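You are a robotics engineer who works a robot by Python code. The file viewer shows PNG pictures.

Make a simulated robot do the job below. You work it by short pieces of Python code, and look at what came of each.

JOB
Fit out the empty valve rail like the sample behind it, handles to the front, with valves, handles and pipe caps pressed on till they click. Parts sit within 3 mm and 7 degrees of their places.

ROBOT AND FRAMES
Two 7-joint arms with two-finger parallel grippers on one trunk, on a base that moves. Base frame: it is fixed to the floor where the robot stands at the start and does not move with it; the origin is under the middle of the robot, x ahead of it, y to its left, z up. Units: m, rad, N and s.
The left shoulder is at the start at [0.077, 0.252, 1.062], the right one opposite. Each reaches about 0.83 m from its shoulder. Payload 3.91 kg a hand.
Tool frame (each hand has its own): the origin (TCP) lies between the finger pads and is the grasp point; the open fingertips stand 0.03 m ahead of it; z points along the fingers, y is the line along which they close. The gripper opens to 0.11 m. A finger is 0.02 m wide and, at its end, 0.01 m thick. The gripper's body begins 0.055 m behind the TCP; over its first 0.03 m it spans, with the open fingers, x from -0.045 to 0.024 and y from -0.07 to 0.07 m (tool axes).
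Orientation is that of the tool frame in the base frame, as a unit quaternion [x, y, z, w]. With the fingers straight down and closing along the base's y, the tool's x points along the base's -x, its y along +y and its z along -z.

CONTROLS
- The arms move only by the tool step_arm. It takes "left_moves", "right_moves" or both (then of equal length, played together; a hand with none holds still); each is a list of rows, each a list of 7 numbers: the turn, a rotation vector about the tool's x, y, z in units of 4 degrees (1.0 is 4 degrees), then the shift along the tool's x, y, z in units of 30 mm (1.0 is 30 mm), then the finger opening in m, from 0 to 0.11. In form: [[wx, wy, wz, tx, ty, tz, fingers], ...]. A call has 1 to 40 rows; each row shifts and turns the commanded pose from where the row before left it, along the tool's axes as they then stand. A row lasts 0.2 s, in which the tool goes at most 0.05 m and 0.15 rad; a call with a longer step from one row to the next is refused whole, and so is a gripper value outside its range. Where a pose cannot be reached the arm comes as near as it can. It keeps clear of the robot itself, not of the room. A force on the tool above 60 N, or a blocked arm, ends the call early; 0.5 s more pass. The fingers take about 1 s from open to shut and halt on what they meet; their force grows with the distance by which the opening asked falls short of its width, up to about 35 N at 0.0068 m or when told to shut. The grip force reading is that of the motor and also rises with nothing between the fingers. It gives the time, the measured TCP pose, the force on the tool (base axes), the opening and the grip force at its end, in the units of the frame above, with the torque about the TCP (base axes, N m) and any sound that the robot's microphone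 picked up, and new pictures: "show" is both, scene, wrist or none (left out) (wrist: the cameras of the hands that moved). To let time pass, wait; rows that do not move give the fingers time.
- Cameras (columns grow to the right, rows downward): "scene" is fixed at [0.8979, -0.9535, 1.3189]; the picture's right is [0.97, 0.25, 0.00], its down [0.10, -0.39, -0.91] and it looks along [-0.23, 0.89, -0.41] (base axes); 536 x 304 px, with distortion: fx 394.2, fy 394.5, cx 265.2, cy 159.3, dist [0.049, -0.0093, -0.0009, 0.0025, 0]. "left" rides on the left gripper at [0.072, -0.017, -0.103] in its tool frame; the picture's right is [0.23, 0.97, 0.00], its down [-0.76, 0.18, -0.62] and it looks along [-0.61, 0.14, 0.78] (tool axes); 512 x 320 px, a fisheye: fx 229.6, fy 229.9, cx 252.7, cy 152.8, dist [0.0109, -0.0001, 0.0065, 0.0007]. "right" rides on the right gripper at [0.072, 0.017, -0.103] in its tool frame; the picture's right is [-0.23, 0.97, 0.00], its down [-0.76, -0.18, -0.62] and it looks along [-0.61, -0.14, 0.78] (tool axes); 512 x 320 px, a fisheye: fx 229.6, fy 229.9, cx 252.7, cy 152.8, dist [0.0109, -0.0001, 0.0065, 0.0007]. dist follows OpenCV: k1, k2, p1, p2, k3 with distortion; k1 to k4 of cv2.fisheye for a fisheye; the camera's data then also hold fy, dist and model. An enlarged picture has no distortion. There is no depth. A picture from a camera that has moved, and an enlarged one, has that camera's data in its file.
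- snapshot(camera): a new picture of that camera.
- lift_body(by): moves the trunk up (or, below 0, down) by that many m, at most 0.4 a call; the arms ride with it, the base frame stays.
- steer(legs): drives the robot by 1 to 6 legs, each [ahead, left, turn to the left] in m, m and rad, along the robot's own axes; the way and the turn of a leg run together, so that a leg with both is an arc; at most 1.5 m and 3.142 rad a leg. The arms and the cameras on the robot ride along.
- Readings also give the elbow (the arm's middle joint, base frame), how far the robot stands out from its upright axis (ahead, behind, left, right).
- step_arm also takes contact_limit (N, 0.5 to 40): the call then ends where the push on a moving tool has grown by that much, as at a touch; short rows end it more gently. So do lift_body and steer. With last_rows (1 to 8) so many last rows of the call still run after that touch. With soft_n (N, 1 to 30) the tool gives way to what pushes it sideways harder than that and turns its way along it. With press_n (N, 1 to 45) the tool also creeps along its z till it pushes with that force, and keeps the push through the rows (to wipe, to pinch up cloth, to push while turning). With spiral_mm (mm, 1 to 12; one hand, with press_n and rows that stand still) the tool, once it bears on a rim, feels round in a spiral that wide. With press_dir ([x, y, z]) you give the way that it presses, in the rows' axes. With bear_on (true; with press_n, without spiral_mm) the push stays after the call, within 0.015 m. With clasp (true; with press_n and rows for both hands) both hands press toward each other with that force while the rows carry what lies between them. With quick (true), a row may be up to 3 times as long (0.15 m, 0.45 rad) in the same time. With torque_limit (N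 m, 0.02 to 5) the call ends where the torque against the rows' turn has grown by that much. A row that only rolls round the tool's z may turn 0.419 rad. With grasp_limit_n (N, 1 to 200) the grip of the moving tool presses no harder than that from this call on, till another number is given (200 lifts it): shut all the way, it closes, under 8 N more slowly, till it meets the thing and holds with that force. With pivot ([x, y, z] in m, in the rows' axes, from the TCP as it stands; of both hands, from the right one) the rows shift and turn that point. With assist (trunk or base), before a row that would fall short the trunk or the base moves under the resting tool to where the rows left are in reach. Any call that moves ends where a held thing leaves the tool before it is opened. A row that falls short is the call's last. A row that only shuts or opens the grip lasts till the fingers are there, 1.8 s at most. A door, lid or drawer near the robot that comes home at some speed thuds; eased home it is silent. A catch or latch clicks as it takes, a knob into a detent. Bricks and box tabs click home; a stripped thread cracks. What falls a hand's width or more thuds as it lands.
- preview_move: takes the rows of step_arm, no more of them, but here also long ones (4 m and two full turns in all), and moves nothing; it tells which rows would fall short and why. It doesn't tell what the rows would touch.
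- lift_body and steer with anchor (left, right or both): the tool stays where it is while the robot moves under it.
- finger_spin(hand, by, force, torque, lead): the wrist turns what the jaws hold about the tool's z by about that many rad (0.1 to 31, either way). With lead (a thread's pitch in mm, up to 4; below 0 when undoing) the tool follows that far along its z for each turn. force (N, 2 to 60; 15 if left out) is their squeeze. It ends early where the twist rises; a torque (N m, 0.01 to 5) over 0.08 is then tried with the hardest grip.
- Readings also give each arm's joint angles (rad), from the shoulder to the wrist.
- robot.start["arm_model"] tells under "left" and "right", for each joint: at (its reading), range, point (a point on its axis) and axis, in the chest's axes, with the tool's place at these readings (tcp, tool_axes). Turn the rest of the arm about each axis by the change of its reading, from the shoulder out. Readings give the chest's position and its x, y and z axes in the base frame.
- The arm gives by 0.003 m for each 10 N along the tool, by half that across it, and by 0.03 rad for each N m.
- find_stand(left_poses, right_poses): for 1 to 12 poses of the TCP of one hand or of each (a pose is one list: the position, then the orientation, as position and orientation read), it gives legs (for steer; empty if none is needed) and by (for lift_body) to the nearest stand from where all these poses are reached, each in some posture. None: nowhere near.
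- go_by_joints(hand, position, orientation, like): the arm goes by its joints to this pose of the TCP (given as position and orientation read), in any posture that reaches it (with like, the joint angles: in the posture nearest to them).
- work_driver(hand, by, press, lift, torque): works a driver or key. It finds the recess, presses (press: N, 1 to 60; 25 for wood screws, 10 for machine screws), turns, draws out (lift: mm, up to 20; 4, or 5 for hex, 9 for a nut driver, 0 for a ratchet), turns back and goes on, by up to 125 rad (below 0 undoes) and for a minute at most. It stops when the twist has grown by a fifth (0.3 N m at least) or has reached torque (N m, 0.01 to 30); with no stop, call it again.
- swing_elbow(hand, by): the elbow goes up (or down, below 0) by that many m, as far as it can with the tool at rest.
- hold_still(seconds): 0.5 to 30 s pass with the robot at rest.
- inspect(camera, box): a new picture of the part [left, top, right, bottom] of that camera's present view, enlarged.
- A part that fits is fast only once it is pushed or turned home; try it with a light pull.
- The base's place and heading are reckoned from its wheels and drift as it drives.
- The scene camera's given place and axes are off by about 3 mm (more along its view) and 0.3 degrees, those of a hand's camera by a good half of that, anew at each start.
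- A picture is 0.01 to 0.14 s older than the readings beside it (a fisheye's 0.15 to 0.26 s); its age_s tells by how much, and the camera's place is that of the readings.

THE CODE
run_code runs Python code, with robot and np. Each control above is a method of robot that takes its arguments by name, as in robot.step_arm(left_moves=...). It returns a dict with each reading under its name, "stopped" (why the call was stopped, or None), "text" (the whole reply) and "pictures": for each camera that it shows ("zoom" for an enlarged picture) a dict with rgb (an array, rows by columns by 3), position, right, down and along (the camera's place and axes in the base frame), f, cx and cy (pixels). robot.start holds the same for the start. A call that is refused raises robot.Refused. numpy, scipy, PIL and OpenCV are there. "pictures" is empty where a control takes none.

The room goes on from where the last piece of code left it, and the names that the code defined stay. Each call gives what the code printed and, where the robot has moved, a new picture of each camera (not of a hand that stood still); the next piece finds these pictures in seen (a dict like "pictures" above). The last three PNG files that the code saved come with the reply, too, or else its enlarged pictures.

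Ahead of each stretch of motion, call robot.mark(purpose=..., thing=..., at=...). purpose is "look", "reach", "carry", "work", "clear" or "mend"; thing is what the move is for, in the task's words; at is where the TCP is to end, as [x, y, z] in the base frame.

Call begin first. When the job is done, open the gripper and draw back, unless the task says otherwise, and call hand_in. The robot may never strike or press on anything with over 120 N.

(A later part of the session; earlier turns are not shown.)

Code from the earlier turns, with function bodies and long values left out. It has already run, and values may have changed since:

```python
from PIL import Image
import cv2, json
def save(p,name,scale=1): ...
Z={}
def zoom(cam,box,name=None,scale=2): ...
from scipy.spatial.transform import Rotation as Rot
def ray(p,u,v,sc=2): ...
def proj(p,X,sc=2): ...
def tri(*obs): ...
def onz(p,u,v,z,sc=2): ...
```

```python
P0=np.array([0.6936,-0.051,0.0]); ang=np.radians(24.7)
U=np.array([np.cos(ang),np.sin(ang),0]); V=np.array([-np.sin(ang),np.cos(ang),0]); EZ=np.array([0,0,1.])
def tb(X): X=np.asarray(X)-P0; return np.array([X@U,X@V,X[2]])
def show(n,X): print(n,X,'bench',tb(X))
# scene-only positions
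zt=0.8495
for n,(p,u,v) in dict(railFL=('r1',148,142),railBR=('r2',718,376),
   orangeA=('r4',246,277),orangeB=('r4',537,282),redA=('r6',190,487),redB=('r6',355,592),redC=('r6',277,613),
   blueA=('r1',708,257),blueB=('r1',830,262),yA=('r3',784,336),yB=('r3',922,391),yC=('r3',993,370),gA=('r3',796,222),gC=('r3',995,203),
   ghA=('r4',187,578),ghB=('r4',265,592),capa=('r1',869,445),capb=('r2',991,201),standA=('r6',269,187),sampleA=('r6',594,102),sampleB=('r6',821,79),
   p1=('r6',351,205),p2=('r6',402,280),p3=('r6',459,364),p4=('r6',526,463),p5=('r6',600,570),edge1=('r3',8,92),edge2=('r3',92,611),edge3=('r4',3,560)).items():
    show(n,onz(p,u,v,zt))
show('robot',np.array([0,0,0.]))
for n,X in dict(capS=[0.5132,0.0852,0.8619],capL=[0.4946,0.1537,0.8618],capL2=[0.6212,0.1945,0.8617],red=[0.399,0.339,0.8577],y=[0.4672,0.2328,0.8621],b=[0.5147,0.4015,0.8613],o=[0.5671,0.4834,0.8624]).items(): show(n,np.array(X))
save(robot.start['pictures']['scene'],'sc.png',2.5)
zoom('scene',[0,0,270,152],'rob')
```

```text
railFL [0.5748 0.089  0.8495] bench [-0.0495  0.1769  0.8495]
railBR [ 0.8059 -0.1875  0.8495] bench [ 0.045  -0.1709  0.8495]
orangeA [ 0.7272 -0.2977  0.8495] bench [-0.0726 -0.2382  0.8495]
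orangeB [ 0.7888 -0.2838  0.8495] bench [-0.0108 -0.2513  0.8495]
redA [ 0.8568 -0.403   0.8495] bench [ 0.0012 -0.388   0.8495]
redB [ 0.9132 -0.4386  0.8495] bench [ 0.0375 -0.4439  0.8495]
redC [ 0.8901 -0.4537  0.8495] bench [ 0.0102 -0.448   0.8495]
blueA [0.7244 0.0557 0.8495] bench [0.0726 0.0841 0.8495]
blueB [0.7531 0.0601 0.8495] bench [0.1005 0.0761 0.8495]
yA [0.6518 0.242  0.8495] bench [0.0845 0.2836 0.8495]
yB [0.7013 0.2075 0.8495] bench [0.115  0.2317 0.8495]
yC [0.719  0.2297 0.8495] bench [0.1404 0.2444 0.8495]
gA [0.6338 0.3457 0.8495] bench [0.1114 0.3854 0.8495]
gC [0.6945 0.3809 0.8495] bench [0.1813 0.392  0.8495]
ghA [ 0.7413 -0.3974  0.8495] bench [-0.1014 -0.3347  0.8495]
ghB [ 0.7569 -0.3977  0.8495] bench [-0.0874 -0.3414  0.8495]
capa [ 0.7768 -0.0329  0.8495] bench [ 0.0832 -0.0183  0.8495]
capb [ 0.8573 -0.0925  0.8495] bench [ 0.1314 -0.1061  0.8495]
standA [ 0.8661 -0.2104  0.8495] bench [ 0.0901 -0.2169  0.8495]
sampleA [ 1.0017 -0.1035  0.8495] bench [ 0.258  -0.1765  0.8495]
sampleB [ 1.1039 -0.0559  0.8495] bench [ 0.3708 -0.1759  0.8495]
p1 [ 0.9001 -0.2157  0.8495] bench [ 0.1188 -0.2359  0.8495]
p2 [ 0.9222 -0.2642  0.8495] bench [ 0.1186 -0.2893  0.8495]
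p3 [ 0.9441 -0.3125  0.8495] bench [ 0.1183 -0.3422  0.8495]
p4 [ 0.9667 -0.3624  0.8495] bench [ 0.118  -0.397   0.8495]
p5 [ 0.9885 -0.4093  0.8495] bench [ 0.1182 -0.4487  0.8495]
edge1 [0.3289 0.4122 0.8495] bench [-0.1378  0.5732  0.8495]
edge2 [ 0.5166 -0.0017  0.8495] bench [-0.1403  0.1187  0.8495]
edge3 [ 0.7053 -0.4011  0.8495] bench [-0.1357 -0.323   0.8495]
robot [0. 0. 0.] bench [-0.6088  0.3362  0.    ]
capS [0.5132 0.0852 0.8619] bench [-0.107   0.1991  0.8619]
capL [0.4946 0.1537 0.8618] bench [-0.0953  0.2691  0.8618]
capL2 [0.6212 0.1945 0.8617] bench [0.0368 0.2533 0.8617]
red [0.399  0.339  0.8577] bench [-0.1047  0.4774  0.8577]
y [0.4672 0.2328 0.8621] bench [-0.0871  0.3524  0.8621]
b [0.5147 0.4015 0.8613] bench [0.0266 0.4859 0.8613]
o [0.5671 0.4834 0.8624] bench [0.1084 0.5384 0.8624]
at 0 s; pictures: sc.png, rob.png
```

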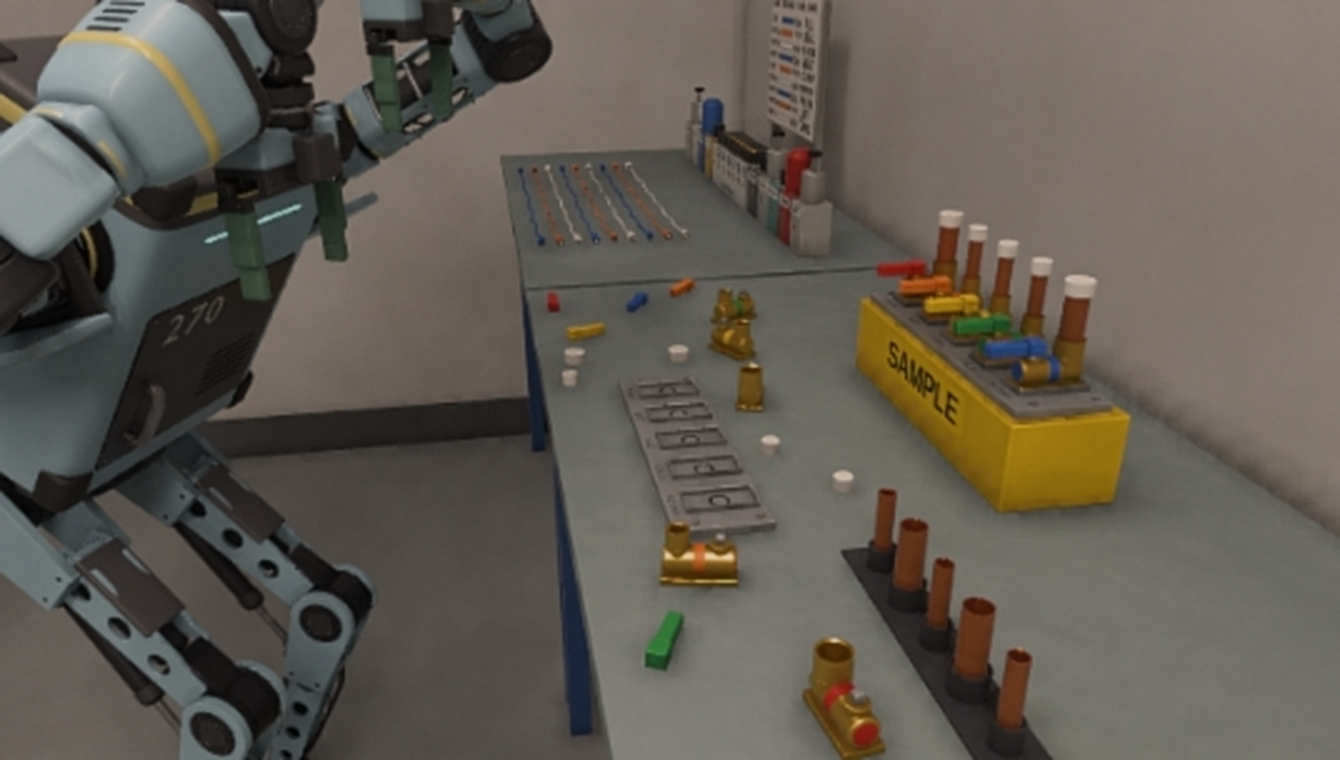

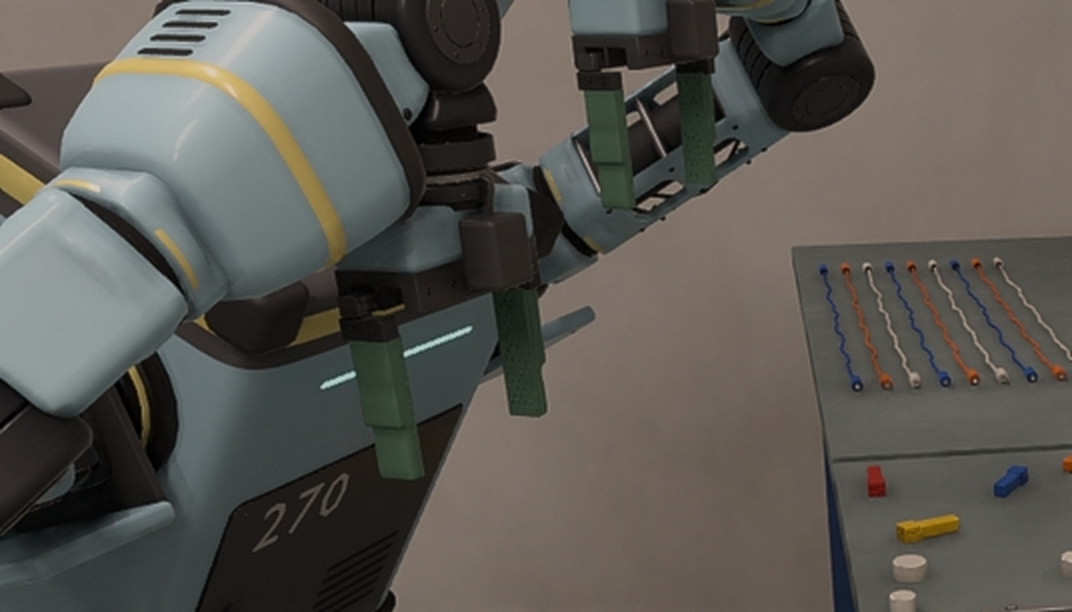

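```python
from scipy.optimize import least_squares
AM=robot.start['arm_model']
def fk(h,q):
    m=AM[h]; R=np.eye(3); t=np.zeros(3); pts=[]
    for i in range(7):
        a=np.array(m['axis'][i]); a/=np.linalg.norm(a); p=np.array(m['point'][i])
        pts.append(R@p+t)
        Ri=Rot.from_rotvec(a*(q[i]-m['at'][i])).as_matrix()
        t=R@(p-Ri@p)+t; R=R@Ri
    return R@np.array(m['tcp'])+t, R@np.array(m['tool_axes']).T, np.array(pts)
CH=np.array(robot.start['chest axes']).T; CP=np.array([0.0596-0.0024,0,1.0724])
def Rdown(yaw):  # yaw (deg) of tool -x about base z
    return Rot.from_euler('z',yaw,degrees=True).as_matrix()@np.diag([-1.,1,-1])
def ik(h,p,R,q0,dz=0):
    pc=CH.T@(p-CP-[0,0,dz]); Rc=CH.T@R; rg=np.array(AM[h]['range'])
    def f(q):
        a,b,_=fk(h,q); return np.r_[(a-pc)*10,Rot.from_matrix(b@Rc.T).as_rotvec(),0.003*(q-q0)]
    r=least_squares(f,np.clip(q0,rg[:,0]+1e-3,rg[:,1]-1e-3),bounds=(rg[:,0],rg[:,1]))
    return r.x,np.linalg.norm(r.fun[:6])
T={'left':[('yelV',.11,.255,-60),('GAS',0,0,0),('grnV',.146,.39,30),('COLD',0,-.065,180),('bluV',.095,.11,74),('RET',0,-.13,180),('RET0',0,-.13,0),('redH',-.105,.477,85),('redH',-.105,.477,-95),('FLOW',-.015,.13,180),('orH',.108,.538,40),('yH',-.087,.352,35),('cap',-.107,.2,0)],
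   'right':[('orV',-.04,-.23,-12),('HOT',0,.065,-180),('redV',.02,-.415,-81),('FLOW',0,.13,-180),('FLOW0',0,.13,0),('gH',-.09,-.33,-115),('p5',.118,-.449,0),('p5',.118,-.449,-90),('p1',.118,-.236,0),('cap',.131,-.106,0)]}
for su,sv in [(-.46,.04),(-.40,.04)]:
  print(su,sv)
  for h in T:
    for n,u,v,yaw in T[h]:
        out=[]
        for z in (.885,.99):
            q0=np.array(AM[h]['at']); q0[6]+=np.radians(yaw)*(1 if h=='left' else -1)
            q,e=ik(h,np.array([u-su,v-sv,z]),Rdown(yaw),q0); out.append((np.round(q,2),round(e,3)))
        print(h,n,yaw,out[0][0],out[0][1],'|',out[1][0][3:],out[1][1])
```

```text
-0.46 0.04
left yelV -60 [ 2.33  0.67 -1.81  1.69 -1.57  1.42 -3.  ] 0.237 | [ 1.6  -1.57  1.81 -3.  ] 0.272
left GAS 0 [ 2.18  0.13 -1.59  1.62 -1.52  1.56 -1.64] 0.0 | [ 1.56 -1.37  1.71 -1.67] 0.0
left grnV 30 [ 2.16  0.82 -1.57  1.33 -1.56  1.59 -2.11] 0.0 | [ 1.25 -1.51  1.79 -2.13] 0.0
left COLD 180 [ 2.2  -0.07 -1.61  1.41 -1.5   1.54  1.48] 0.0 | [ 1.34 -1.36  1.68  1.45] 0.0
left bluV 74 [ 2.17  0.34 -1.58  1.47 -1.54  1.58 -0.72] 0.0 | [ 1.4  -1.43  1.74 -0.74] 0.0
left RET 180 [ 2.22 -0.29 -1.64  1.14 -1.46  1.52  1.42] 0.0 | [ 1.05 -1.34  1.67  1.37] 0.0
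left RET0 0 [ 2.22 -0.29 -1.64  1.14 -1.46  1.52 -1.72] 0.0 | [ 1.05 -1.34  1.67 -1.77] 0.0
left redH 85 [ 2.21  1.63 -1.6   2.23 -1.54  1.61 -1.06] 0.0 | [ 2.16 -1.34  1.9  -1.02] 0.0
left redH -95 [ 2.93  1.23 -2.57  2.5  -1.95  1.7  -3.  ] 0.89 | [ 2.4  -1.52  2.01 -3.  ] 1.004
left FLOW 180 [ 2.14  0.52 -1.53  1.97 -1.55  1.61  1.45] 0.0 | [ 1.9  -1.36  1.77  1.44] 0.0
left orH 40 [ 2.16  1.07 -1.57  1.26 -1.57  1.6  -2.25] 0.0 | [ 1.19 -1.55  1.82 -2.27] 0.0
left yH 35 [ 2.14  1.29 -1.53  2.34 -1.54  1.6  -1.48] 0.0 | [ 2.26 -1.27  1.84 -1.46] 0.0
left cap 0 [ 2.1   0.79 -1.48  2.38 -1.54  1.63 -1.55] 0.0 | [ 2.3  -1.24  1.78 -1.54] 0.0
right orV -12 [ 2.01  1.07 -1.38  2.19 -1.57  1.67 -1.82] 0.0 | [ 2.12 -1.35  1.88 -1.8 ] 0.0
right HOT -180 [ 2.1   0.17 -1.5   1.67 -1.59  1.64  1.5 ] 0.0 | [ 1.6  -1.42  1.77  1.48] 0.0
right redV -81 [ 2.03  1.3  -1.41  1.76 -1.59  1.64 -1.27] 0.0 | [ 1.7  -1.51  1.9  -1.26] 0.0
right FLOW -180 [ 2.13 -0.03 -1.52  1.47 -1.58  1.62  1.49] 0.0 | [ 1.4  -1.42  1.74  1.47] 0.0
right FLOW0 0 [ 2.13 -0.03 -1.52  1.47 -1.58  1.62 -1.65] 0.0 | [ 1.4  -1.42  1.74 -1.67] 0.0
right gH -115 [ 2.03  1.45 -1.42  2.29 -1.54  1.62 -0.29] 0.0 | [ 2.22 -1.31  1.89 -0.26] 0.0
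right p5 0 [ 2.09  1.03 -1.45  1.23 -1.62  1.64 -2.94] 0.0 | [ 1.15 -1.61  1.85 -2.96] 0.0
right p5 -90 [ 2.09  1.03 -1.45  1.23 -1.62  1.64 -1.37] 0.0 | [ 1.15 -1.61  1.85 -1.39] 0.0
right p1 0 [ 2.08  0.77 -1.45  1.52 -1.61  1.65 -2.39] 0.0 | [ 1.46 -1.52  1.84 -2.4 ] 0.0
right cap 0 [ 2.1   0.47 -1.48  1.4  -1.61  1.64 -2.21] 0.0 | [ 1.33 -1.51  1.81 -2.23] 0.0
-0.4 0.04
left yelV -60 [ 2.23  0.78 -1.65  1.88 -1.57  1.55 -3.  ] 0.114 | [ 1.79 -1.57  2.01 -3.  ] 0.116
left GAS 0 [ 2.18  0.14 -1.57  1.83 -1.53  1.56 -1.45] 0.0 | [ 1.77 -1.33  1.69 -1.48] 0.0
left grnV 30 [ 2.14  0.98 -1.54  1.63 -1.56  1.6  -1.97] 0.0 | [ 1.57 -1.48  1.83 -1.98] 0.0
left COLD 180 [ 2.2  -0.06 -1.6   1.63 -1.5   1.54  1.68] 0.0 | [ 1.56 -1.33  1.67  1.65] 0.0
left bluV 74 [ 2.15  0.42 -1.56  1.74 -1.55  1.59 -0.53] 0.0 | [ 1.67 -1.39  1.76 -0.54] 0.0
left RET 180 [ 2.23 -0.26 -1.62  1.37 -1.47  1.51  1.63] 0.0 | [ 1.3  -1.32  1.65  1.59] 0.0
left RET0 0 [ 2.23 -0.26 -1.62  1.37 -1.47  1.51 -1.52] 0.0 | [ 1.3  -1.32  1.65 -1.56] 0.0
left redH 85 [ 2.26  1.81 -1.63  2.4  -1.54  1.64 -1.07] 0.0 | [ 2.32 -1.27  1.95 -1.01] 0.0
left redH -95 [ 2.95  1.27 -2.57  2.51 -1.73  1.81 -3.  ] 0.905 | [ 2.51 -1.37  2.01 -3.  ] 0.973
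left FLOW 180 [ 2.12  0.54 -1.52  2.18 -1.55  1.62  1.63] 0.0 | [ 2.1  -1.3   1.76  1.63] 0.0
left orH 40 [ 2.16  1.26 -1.56  1.55 -1.56  1.6  -2.15] 0.0 | [ 1.48 -1.53  1.86 -2.16] 0.0
left yH 35 [ 2.53  1.4  -1.94  2.51 -1.47  1.54 -1.43] 0.043 | [ 2.45 -1.17  1.83 -1.37] 0.0
left cap 0 [ 2.62  0.69 -2.    2.51 -1.36  1.24 -1.45] 0.085 | [ 2.48 -1.13  1.74 -1.36] 0.0
right orV -12 [ 2.    1.18 -1.37  2.41 -1.55  1.66 -1.71] 0.0 | [ 2.33 -1.25  1.86 -1.67] 0.0
right HOT -180 [ 2.09  0.18 -1.49  1.87 -1.59  1.66  1.69] 0.0 | [ 1.81 -1.37  1.75  1.68] 0.0
right redV -81 [ 2.04  1.47 -1.43  1.98 -1.56  1.62 -1.21] 0.0 | [ 1.91 -1.44  1.9  -1.2 ] 0.0
right FLOW -180 [ 2.12 -0.01 -1.51  1.68 -1.58  1.63  1.69] 0.0 | [ 1.61 -1.38  1.73  1.67] 0.0
right FLOW0 0 [ 2.12 -0.01 -1.51  1.68 -1.58  1.63 -1.45] 0.0 | [ 1.61 -1.38  1.73 -1.47] 0.0
right gH -115 [ 2.08  1.61 -1.46  2.49 -1.53  1.6  -0.26] 0.0 | [ 2.4  -1.21  1.88 -0.21] 0.0
right p5 0 [ 2.05  1.22 -1.42  1.53 -1.6   1.64 -2.83] 0.0 | [ 1.46 -1.57  1.89 -2.84] 0.0
right p5 -90 [ 2.05  1.22 -1.42  1.53 -1.6   1.64 -1.26] 0.0 | [ 1.46 -1.57  1.89 -1.27] 0.0
right p1 0 [ 2.04  0.9  -1.41  1.8  -1.6   1.67 -2.25] 0.0 | [ 1.74 -1.47  1.87 -2.25] 0.0
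right cap 0 [ 2.08  0.57 -1.45  1.69 -1.61  1.66 -2.03] 0.0 | [ 1.63 -1.47  1.83 -2.03] 0.0
at 0 s; pictures: none, as the robot has not moved
```

```python
def mosaic(cam,box,step,name):
    tiles=[]
    xs=np.arange(box[0],box[2],step[0]); ys=np.arange(box[1],box[3],step[1])
    W,H=(536,304) if cam=='scene' else (512,320)
    for y in ys:
        for x in xs:
            x=min(x,W-step[0]); y=min(y,H-step[1])
            tiles.append(robot.inspect(camera=cam,box=[int(x),int(y),int(x+step[0]),int(y+step[1])])['pictures']['zoom'])
    Z[name]=tiles; return tiles
tl=mosaic('scene',[205,75,460,304],(86,48),'M0')
print(len(tl),[ (round(t['f']),t['rgb'].shape) for t in tl[:3]])
def view(tiles,X,half,name=None,size=900,asp=1.0):
    """pinhole crop about 3D point X (half width in m), from tiles sharing one camera pose"""
    if isinstance(tiles,str): tiles=Z[tiles]
    if isinstance(tiles,dict): tiles=[tiles]
    t0=tiles[0]; o=np.array(t0['position']); d=np.array(X)-o; D=np.linalg.norm(d); a=d/D
    r=np.array(t0['right'])-a*(np.array(t0['right'])@a); r/=np.linalg.norm(r); dn=np.cross(a,r)
    f=size/2/(half/D); Hh=int(size*asp); cx=(size-1)/2; cy=(Hh-1)/2
    uu,vv=np.meshgrid(np.arange(size),np.arange(Hh))
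    P=o+(((uu-cx)/f)[...,None]*r+((vv-cy)/f)[...,None]*dn+a).reshape(-1,3)
    img=np.zeros((Hh,size,3),np.uint8); best=np.full((Hh,size),-1e9)
    for t in tiles:
        q=proj(t,P,1).reshape(Hh,size,2).astype(np.float32); h,w=t['rgb'].shape[:2]
        m=np.minimum(np.minimum(q[...,0],w-1-q[...,0]),np.minimum(q[...,1],h-1-q[...,1]))
        sc=np.where(m>=0,t['f']+np.minimum(m,50),-1e9)
        if (sc>best).any():
            im=cv2.remap(np.asarray(t['rgb'],np.uint8),q[...,0],q[...,1],cv2.INTER_CUBIC,borderMode=cv2.BORDER_REPLICATE)
            k=sc>best; img[k]=im[k]; best[k]=sc[k]
    p=dict(rgb=img,position=o,right=r,down=dn,along=a,f=f,cx=cx,cy=cy)
    if name: Z[name]=p; save(p,name+'.png')
    return p
def B(u,v,z): return P0+U*u+V*v+EZ*z
view('M0',B(-.04,-.23,.872),.045,'vo',1000,.8)
view('M0',B(.02,-.415,.872),.045,'vr',1000,.9)
view('M0',B(.11,.258,.872),.05,'vy',1000,.8)
```

```text
15 [(2459, (306, 536, 3)), (2475, (306, 536, 3)), (2517, (306, 536, 3))]
at 0 s; pictures: vo.png, vr.png, vy.png
```

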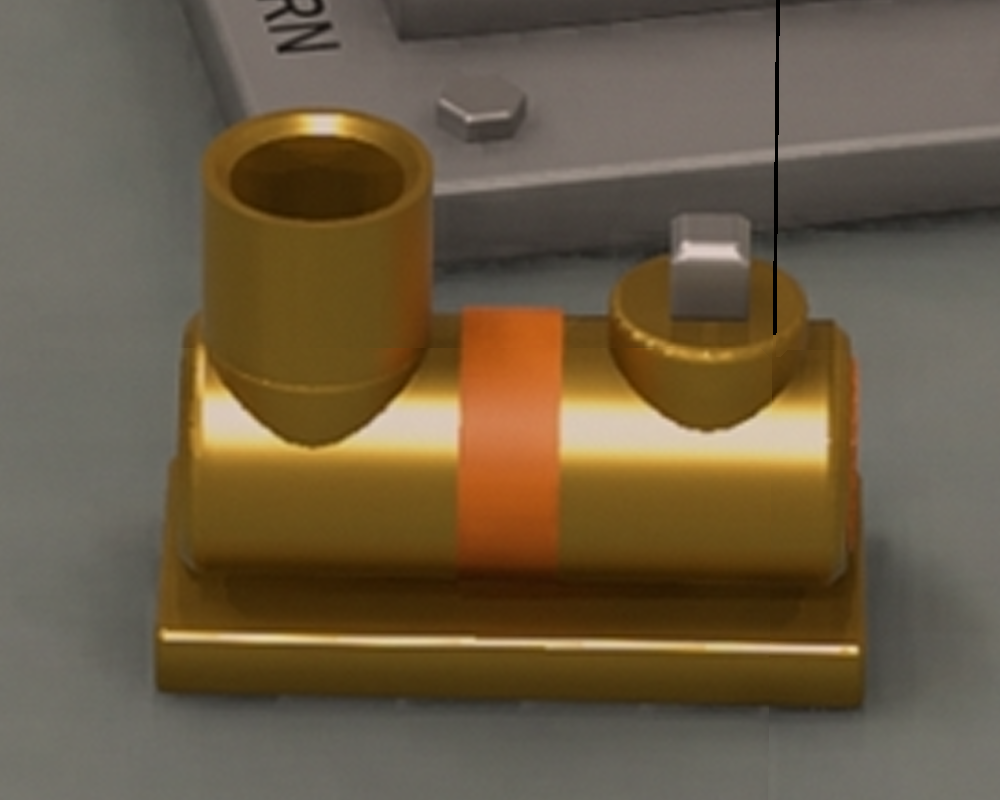

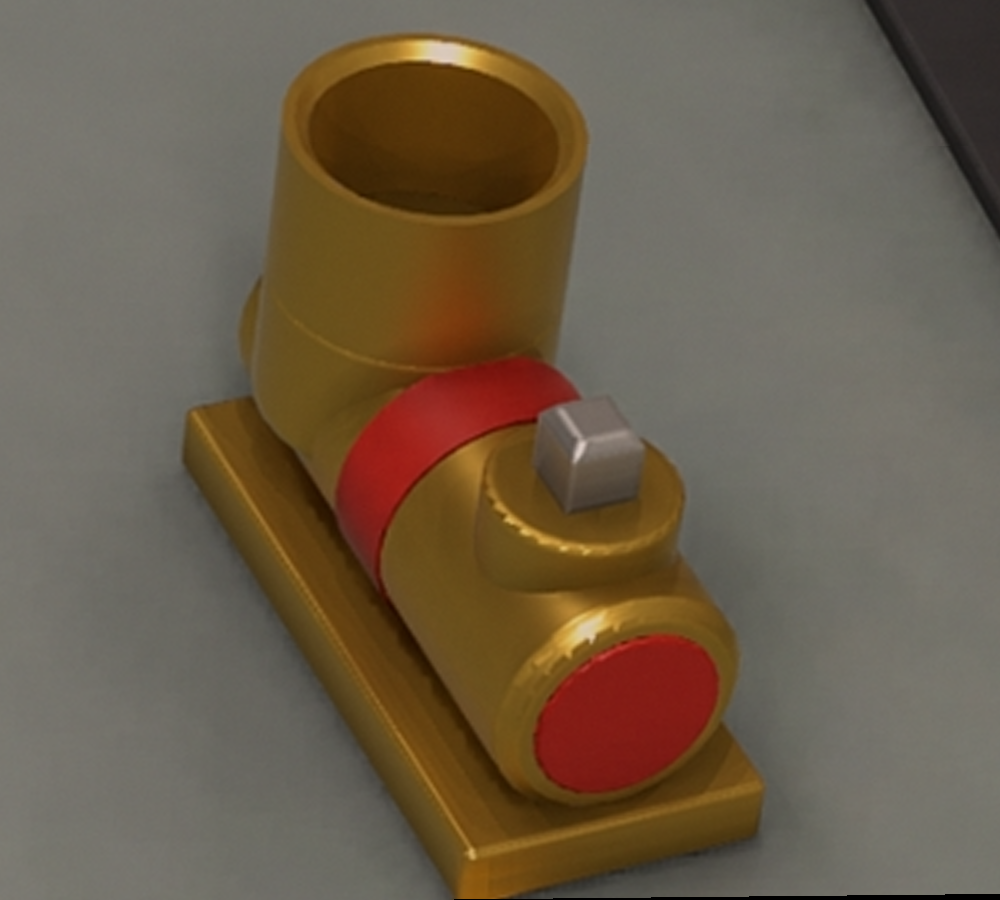

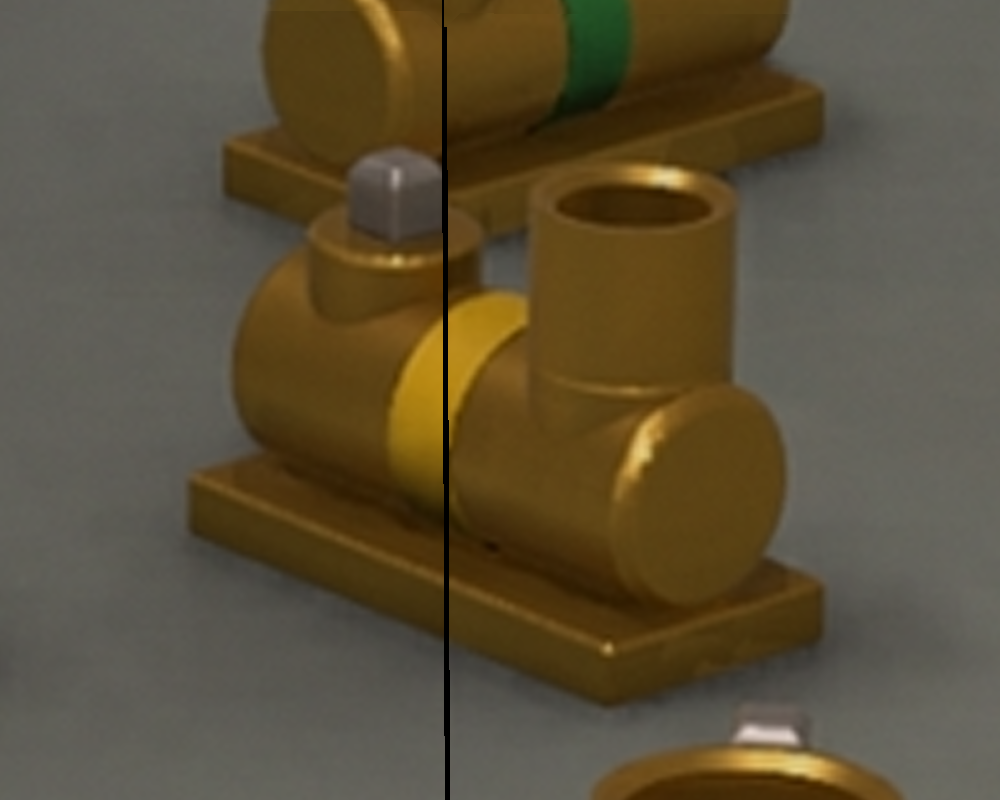

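```python
ZT=0.8495
def rz(deg): return Rot.from_euler('z',deg,degrees=True).as_matrix()
obs={'vo':[('L,W,0',157,690),('-L,W,0',864,707),('L,W,h',158,634),('-L,W,h',864,650),('aso,0,zso',318,169),('ast,0,zst',711,229),('ast,0,zb',708,305)],
'vr':[('L,W,0',183,462),('L,W,h',188,412),('-L,W,h',467,856),('-L,-W,h',762,785),('-L,-W,0',757,836),('aso,0,zsl',435,128),('ast,0,zst',588,418),('ast,0,zb',583,492),('-0.0305,0,zc',627,714)],
'vy':[('-L,-W,h',190,481),('-L,-W,0',191,529),('L,-W,h',610,651),('L,-W,0',611,706),('L,W,h',824,583),('L,W,0',821,637),('aso,0,zso',635,198),('ast,0,zst',396,158)]}
names='L W h aso zso zsl ast zst zb zc'.split()
x0=np.r_[.031,.014,.006,.018,.046,.048,-.018,.042,.034,.018, -.04,-.23,168,.02,-.415,98,.11,.258,-60]
def f(x):
    d=dict(zip(names,x)); r=[]
    for i,k in enumerate(obs):
        u,v,y=x[10+3*i:13+3*i]
        for e,a,b in obs[k]:
            r+=list(proj(k,B(u,v,ZT)+rz(y+24.7)@np.array(eval(e,d)),1)[0]-[a,b])
    return np.array(r)
r=least_squares(f,x0,x_scale=np.r_[[.001]*10,[.001,.001,1]*3]); print(dict(zip(names,np.round(r.x[:10]*1000,1))),r.x[10:],np.abs(r.fun).max())
view('M0',B(-.087,-.31,.856),.035,'hg',1000,.9)
view('M0',B(0,-.1,.86),.06,'pk',1100,.7)
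view('M0',B(.118,-.27,.89),.055,'pp',900,1.1)
```

```text
{'L': np.float64(31.5), 'W': np.float64(14.6), 'h': np.float64(5.9), 'aso': np.float64(18.0), 'zso': np.float64(46.3), 'zsl': np.float64(46.6), 'ast': np.float64(-16.9), 'zst': np.float64(41.0), 'zb': np.float64(32.8), 'zc': np.float64(18.0)} [ -0.0385  -0.2302 167.3752   0.0187  -0.416   96.8763   0.1125   0.2647 -61.332 ] 5.933976532017709
at 0 s; pictures: hg.png, pk.png, pp.png
```

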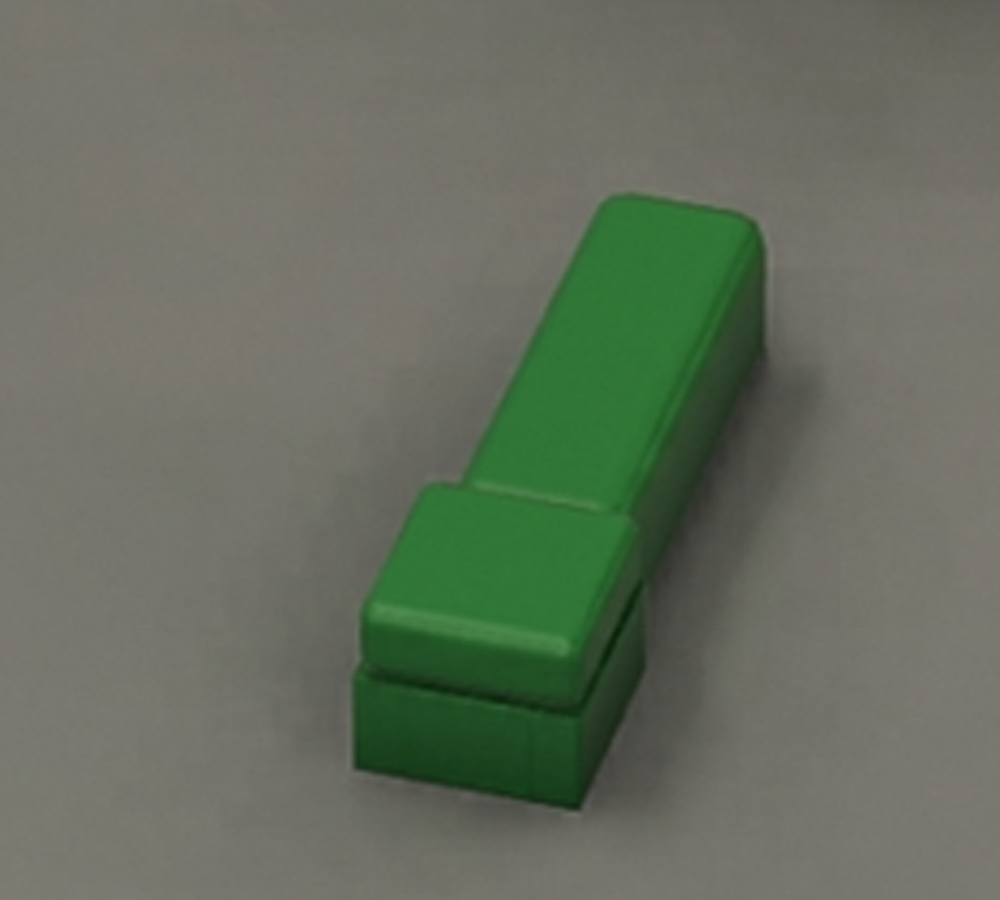

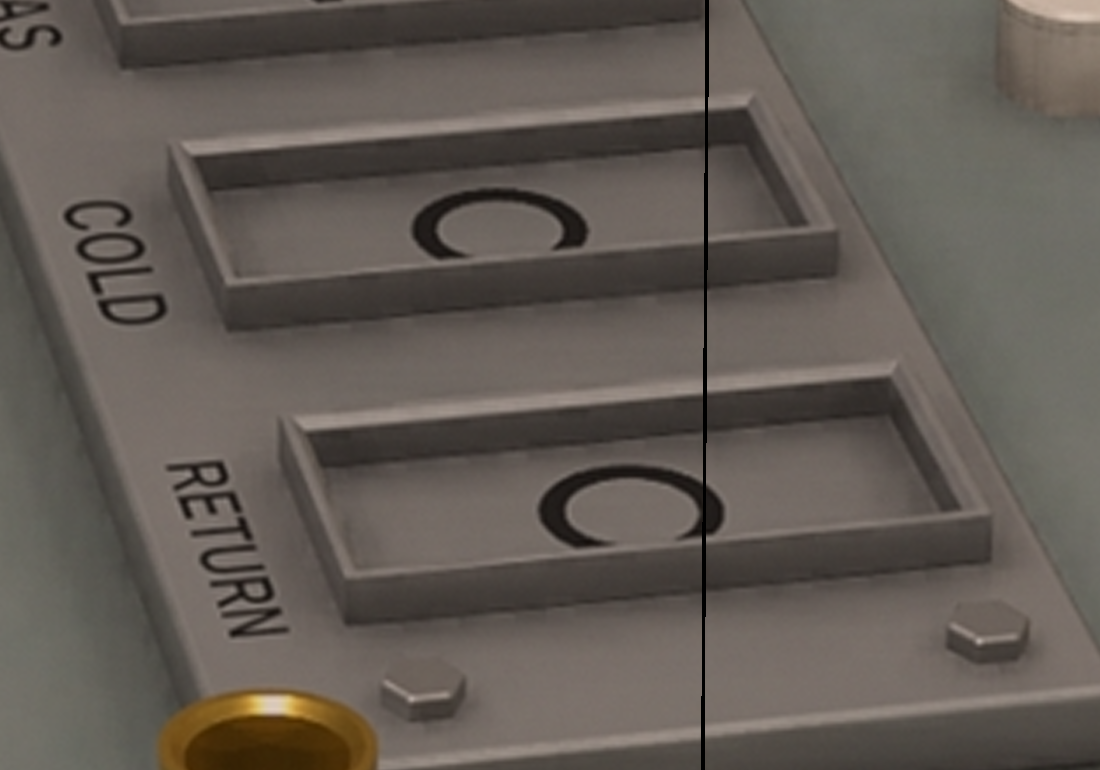

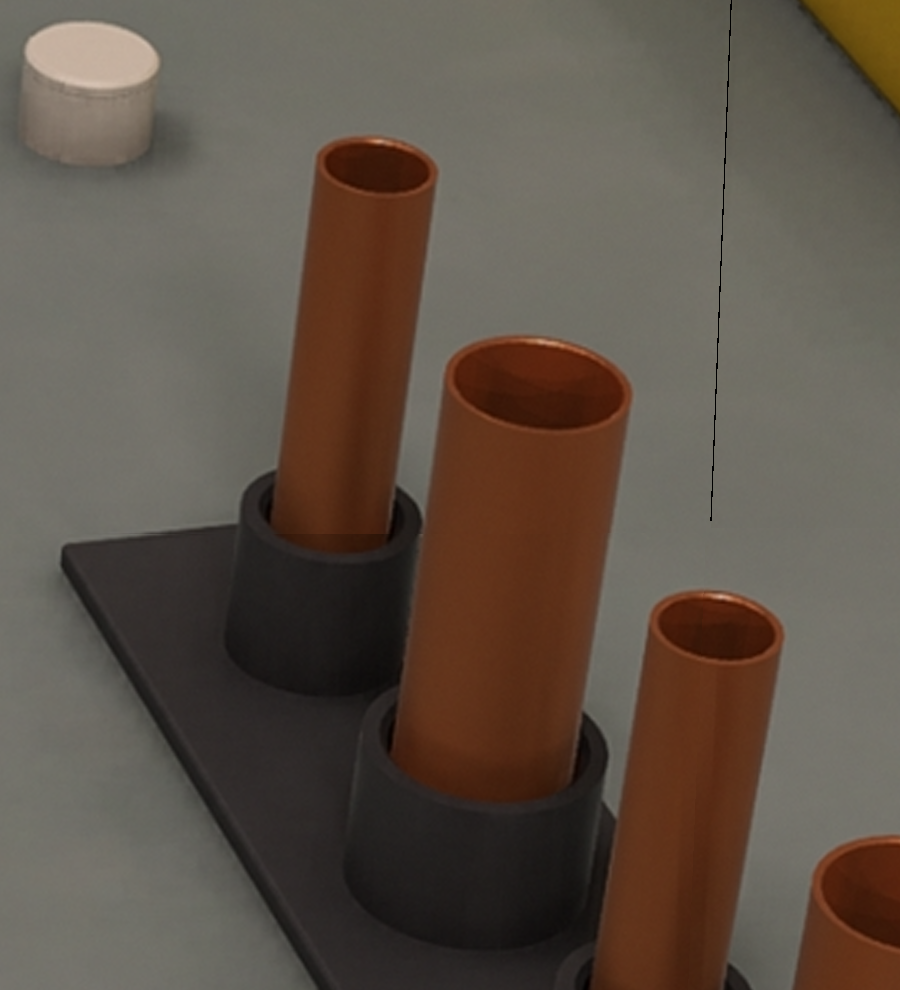

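```python
def vert(p,top,bot,zb):
    Xb=onz(p,*bot,zb,1); o,d=ray(p,*top,1); t=((Xb-o)[:2]@d[:2])/(d[:2]@d[:2]); X=o+t*d; return tb(Xb),tb(X)
print('pocket',vert('pk',(347,578),(347,622),.8575),vert('pk',(990,515),(989,558),.8575))
for pt in [(281,416),(899,363),(990,515),(347,578),(170,141),(755,93),(836,230),(226,288)]: print(tb(onz('pk',*pt,.8635,1)))
for pt in [(327,468),(888,415),(632,511),(501,230)]: print('floor',tb(onz('pk',*pt,.8575,1)))
print('rail',vert('r2',(718*1.,343*1.),(718,376),ZT) if 0 else '', )
Xb=onz('r2',718,376,ZT); o,d=ray('r2',718,343); t=((Xb-o)[:2]@d[:2])/(d[:2]@d[:2]); print(tb(o+t*d))
for pt in [(355,768),(580,810),(645,668)]: print('hub',tb(onz('hg',*pt,ZT,1)))
print(vert('hg',(581,713),(580,810),ZT),vert('hg',(579,650),(580,810),ZT))
for pt in [(607,192),(762,218)]: print('lever end',tb(onz('hg',*pt,ZT+.012,1)))
print('pipe1',vert('pp',(377,165),(323,640),ZT+.003),vert('pp',(332,516),(323,640),ZT+.003))
print('pipe2',vert('pp',(539,383),(467,872),ZT+.003))
for a,b in [((317,160),(438,171)),((446,375),(632,391)),((651,620),(784,632))]: print('dia',np.linalg.norm(onz('pp',*a,.9225,1)-onz('pp',*b,.9225,1)))
print('cap',vert('pp',(92,55),(85,131),ZT),np.linalg.norm(onz('pp',24,50,.864,1)-onz('pp',160,60,.864,1)))
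print('sock',np.linalg.norm(onz('vo',203,169,.896,1)-onz('vo',433,169,.896,1)),np.linalg.norm(onz('vo',230,178,.894,1)-onz('vo',405,178,.894,1)),np.linalg.norm(onz('vr',283,115,.896,1)-onz('vr',588,140,.896,1)),np.linalg.norm(onz('vr',308,126,.894,1)-onz('vr',559,148,.894,1)))
print('stem',np.linalg.norm(onz('vo',671,300,.885,1)-onz('vo',750,300,.885,1)))
view('M0',B(.31,-.13,1.0),.08,'sa',900,1.1)
view('M0',B(-.03,.44,.86),.16,'hh',1200,.5)
```

```text
pocket (array([-0.031 , -0.1417,  0.8575]), array([-0.031 , -0.1417,  0.8628])) (array([ 0.0387, -0.141 ,  0.8575]), array([ 0.0385, -0.141 ,  0.8628]))
[-0.0314 -0.1078  0.8635]
[ 0.0371 -0.1082  0.8635]
[ 0.0381 -0.1422  0.8635]
[-0.0313 -0.1428  0.8635]
[-0.0315 -0.0427  0.8635]
[ 0.0371 -0.0427  0.8635]
[ 0.038  -0.0771  0.8635]
[-0.0318 -0.0783  0.8635]
floor [-0.0266 -0.1094  0.8575]
floor [ 0.0359 -0.1089  0.8575]
floor [ 0.0036 -0.1244  0.8575]
floor [ 0.0035 -0.0594  0.8575]
rail 
[ 0.0446 -0.1708  0.8579]
hub [-0.1015 -0.3351  0.8495]
hub [-0.0872 -0.3423  0.8495]
hub [-0.08   -0.3279  0.8495]
(array([-0.0872, -0.3423,  0.8495]), array([-0.0872, -0.3423,  0.858 ])) (array([-0.0872, -0.3423,  0.8495]), array([-0.0873, -0.3423,  0.8634]))
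lever end [-0.0754 -0.2887  0.8615]
lever end [-0.0651 -0.2937  0.8615]
pipe1 (array([ 0.1156, -0.2446,  0.8525]), array([ 0.1144, -0.244 ,  0.922 ])) (array([ 0.1156, -0.2446,  0.8525]), array([ 0.1147, -0.2441,  0.8711]))
pipe2 (array([ 0.1147, -0.2966,  0.8525]), array([ 0.1145, -0.2965,  0.9222]))
dia 0.01491353227563302
dia 0.021874421791727886
dia 0.014866134362079831
cap (array([ 0.131 , -0.1069,  0.8495]), array([ 0.1309, -0.1068,  0.862 ])) 0.019517861834214216
sock 0.020367152356763327 0.015545351145882683 0.027436311740002894 0.022649171964277216
stem 0.007036991334950715
at 0 s; pictures: sa.png, hh.png
```

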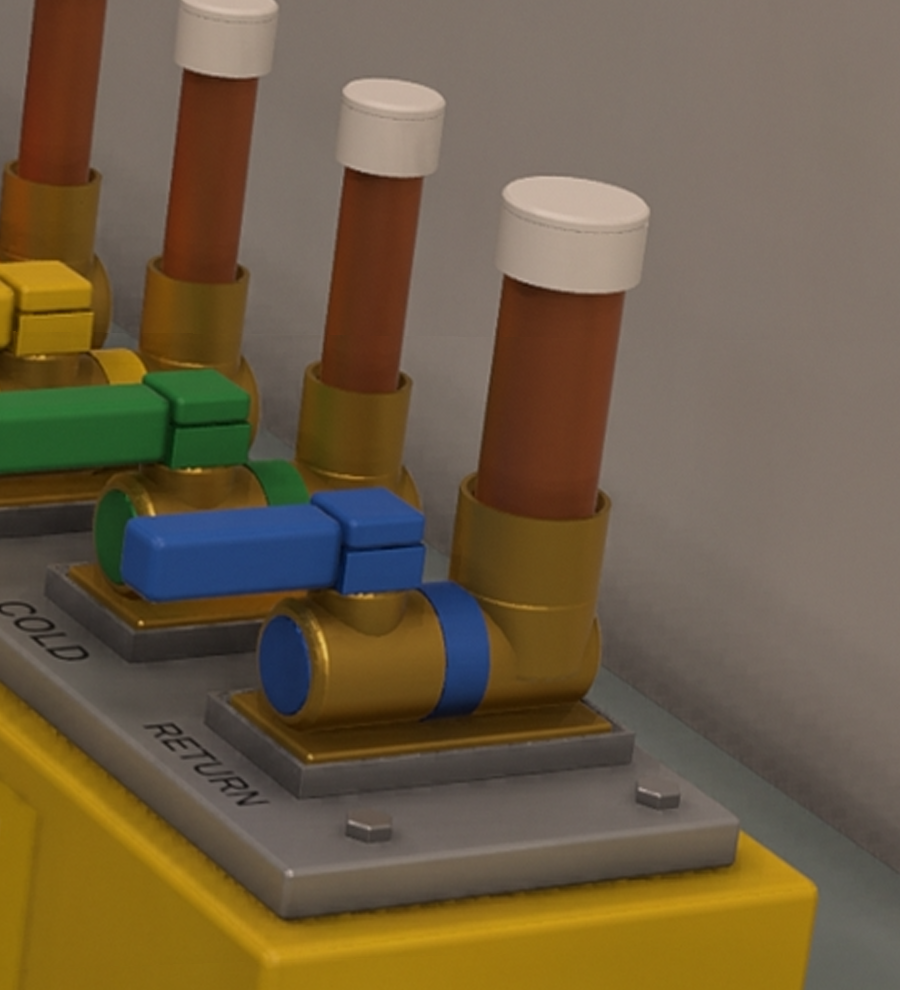

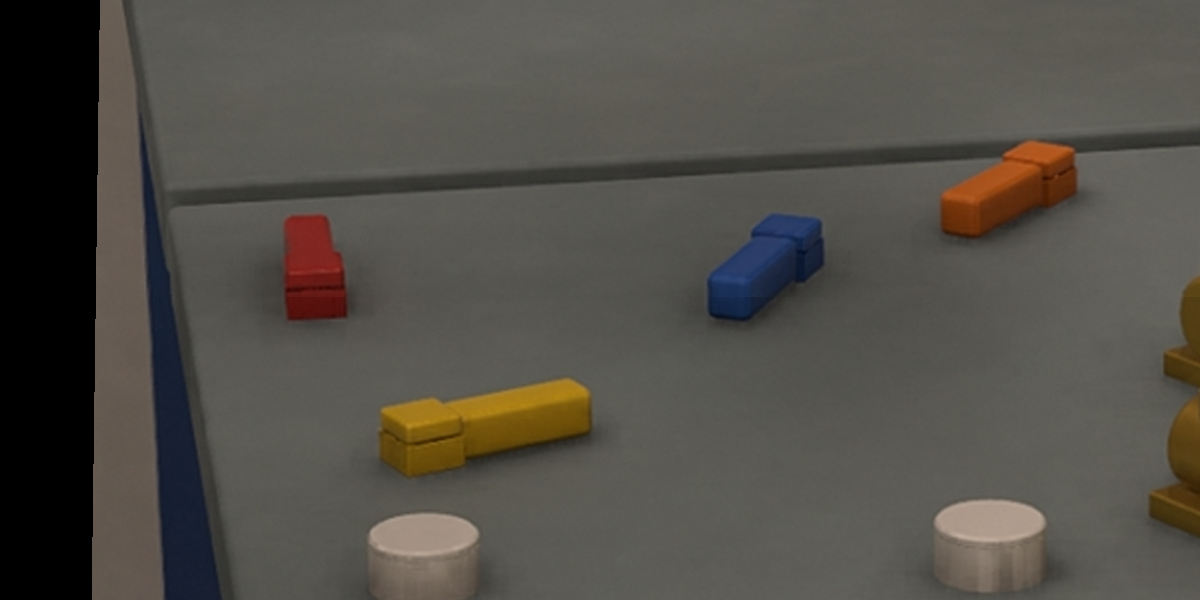

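```python
G=B(-.46,.04,0); dxy=G[:2]-np.array([0.0024,0.0019]); th=ang
Vm=np.array([[np.sin(th)/th,-(1-np.cos(th))/th],[(1-np.cos(th))/th,np.sin(th)/th]])
leg=np.linalg.solve(Vm,dxy); print(G,leg)
robot.mark(purpose='reach',thing='valves',at=[float(x) for x in B(-.10,.10,1.185)])
r=robot.steer(legs=[[float(leg[0]),float(leg[1]),float(th)]]); print(r['text']); S=r
```

```text
[ 0.259  -0.2069  0.    ] [ 0.2076 -0.2608]
t: 3.0
left_position: [0.5635, -0.0098, 1.1869]
left_orientation: [-0.206, 0.978, 0.0, 0.002]
left_contact_force: [-0.8, 0.4, 0.0]
left_moment: [0.0, 0.0, -0.03]
left_finger_gap: 0.11
left_grip_force: 0.1
left_joint angles: [2.635, 0.326, -1.148, 1.719, -0.955, 2.011, -1.499]
left_elbow: [0.4506, 0.2361, 1.2261]
right_position: [0.6882, -0.2567, 1.091]
right_orientation: [-0.207, 0.978, 0.0, 0.0]
right_contact_force: [-0.4, 0.3, 0.1]
right_moment: [0.0, 0.0, 0.01]
right_finger_gap: 0.1099
right_grip_force: 0.1
right_joint angles: [2.393, 0.834, -1.119, 2.1, -1.054, 2.011, -1.717]
right_elbow: [0.7358, -0.526, 1.1385]
trunk travel left (down, up): [-0.325, 0.189]
robot x, y, heading: [0.2575, -0.2105, 0.414]
stands out: [0.435, 0.312, 0.403, 0.554]
chest position: [0.3143, -0.1869, 1.0726]
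chest axes: [[0.7741, 0.3411, -0.5333], [-0.4035, 0.915, -0.0004], [0.4878, 0.2156, 0.8459]]
at 3 s; pictures: scene, right, left
```

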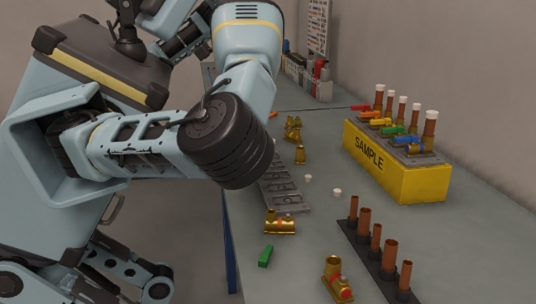

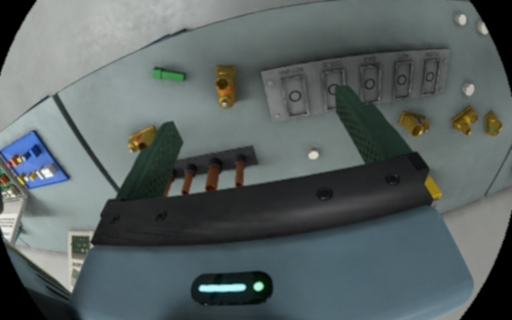

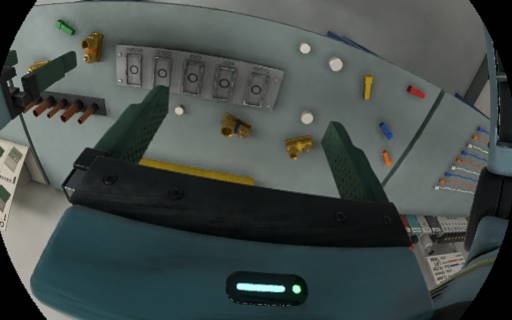

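```python
def grab(cam,pts,half=None,boxpx=56):
    """enlarged pictures round the given 3D points"""
    base=robot.snapshot(camera=cam)['pictures'][cam]; tiles=[]
    W,H=(536,304) if cam=='scene' else (512,320)
    for X in np.atleast_2d(pts):
        c=proj(base,X,1)[0]
        h=boxpx/2 if half is None else max(20,base['f']*half/np.linalg.norm(X-base['position']))
        hx,hy=(h*1.76,h) if cam=='scene' else (h,h)
        b=[max(0,c[0]-hx),max(0,c[1]-hy),min(W,c[0]+hx),min(H,c[1]+hy)]
        if b[2]-b[0]<8 or b[3]-b[1]<8: continue
        tiles.append(robot.inspect(camera=cam,box=[int(round(x)) for x in b])['pictures']['zoom'])
    return tiles+[base]
def sample(tiles,P,shape):
    img=np.zeros(shape+(3,),np.uint8); best=np.full(shape,-1e9)
    for t in tiles:
        q=proj(t,P,1).reshape(shape+(2,)).astype(np.float32); h,w=t['rgb'].shape[:2]
        m=np.minimum(np.minimum(q[...,0],w-1-q[...,0]),np.minimum(q[...,1],h-1-q[...,1]))
        sc=np.where(m>=0,t['f']+np.minimum(m,50),-1e9); k=sc>best
        if k.any():
            im=cv2.remap(np.asarray(t['rgb'],np.uint8),q[...,0],q[...,1],cv2.INTER_CUBIC,borderMode=cv2.BORDER_REPLICATE); img[k]=im[k]; best[k]=sc[k]
    return img
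def ortho(tiles,u0,u1,v0,v1,z,res,name=None,grid=.02):
    if isinstance(tiles,str): tiles=Z[tiles]
    us=np.arange(u1,u0,-res); vs=np.arange(v1,v0,-res); vv,uu=np.meshgrid(vs,us)
    P=P0+uu.reshape(-1,1)*U+vv.reshape(-1,1)*V+EZ*z
    img=sample(tiles,P,uu.shape)
    if name:
        im=img.copy()
        for u in np.arange(np.ceil(u0/grid)*grid,u1,grid):
            y=int(round((u1-u)/res)); cv2.line(im,(0,y),(12,y),(255,0,255),1); cv2.putText(im,'%d'%round(u*1000),(14,y+4),0,.4,(255,0,255),1)
            for v in np.arange(np.ceil(v0/grid)*grid,v1,grid): cv2.circle(im,(int(round((v1-v)/res)),y),1,(255,0,255),-1)
        for v in np.arange(np.ceil(v0/grid)*grid,v1,grid):
            x=int(round((v1-v)/res)); cv2.putText(im,'%d'%round(v*1000),(x-12,12),0,.4,(255,0,255),1)
        Image.fromarray(im).save(name+'.png')
    return img
pts=[B(u,v,.85) for u in(-.08,.02,.12) for v in np.arange(-.45,.56,.1)]
Z['L0']=grab('left',pts,boxpx=70); Z['R0']=grab('right',pts,boxpx=70)
print([round(t['f']) for t in Z['L0']])
ortho('L0',-.15,.22,-.02,.58,.8615,.0005,'oL',.05)
ortho('L0',-.15,.22,-.42,.18,.8575,.0005,'oL2',.05)
_=ortho('R0',-.15,.22,-.48,.18,.8575,.0005,'oR',.05)
```

```text
[313, 307, 677, 916, 1077, 1255, 1310, 1259, 1091, 918, 780, 273, 614, 808, 1055, 1316, 1484, 1544, 1470, 1301, 1123, 968, 574, 735, 942, 1174, 1410, 1586, 1640, 1581, 1445, 1269, 1099, 230]
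at 3 s; pictures: oL.png, oL2.png, oR.png
```

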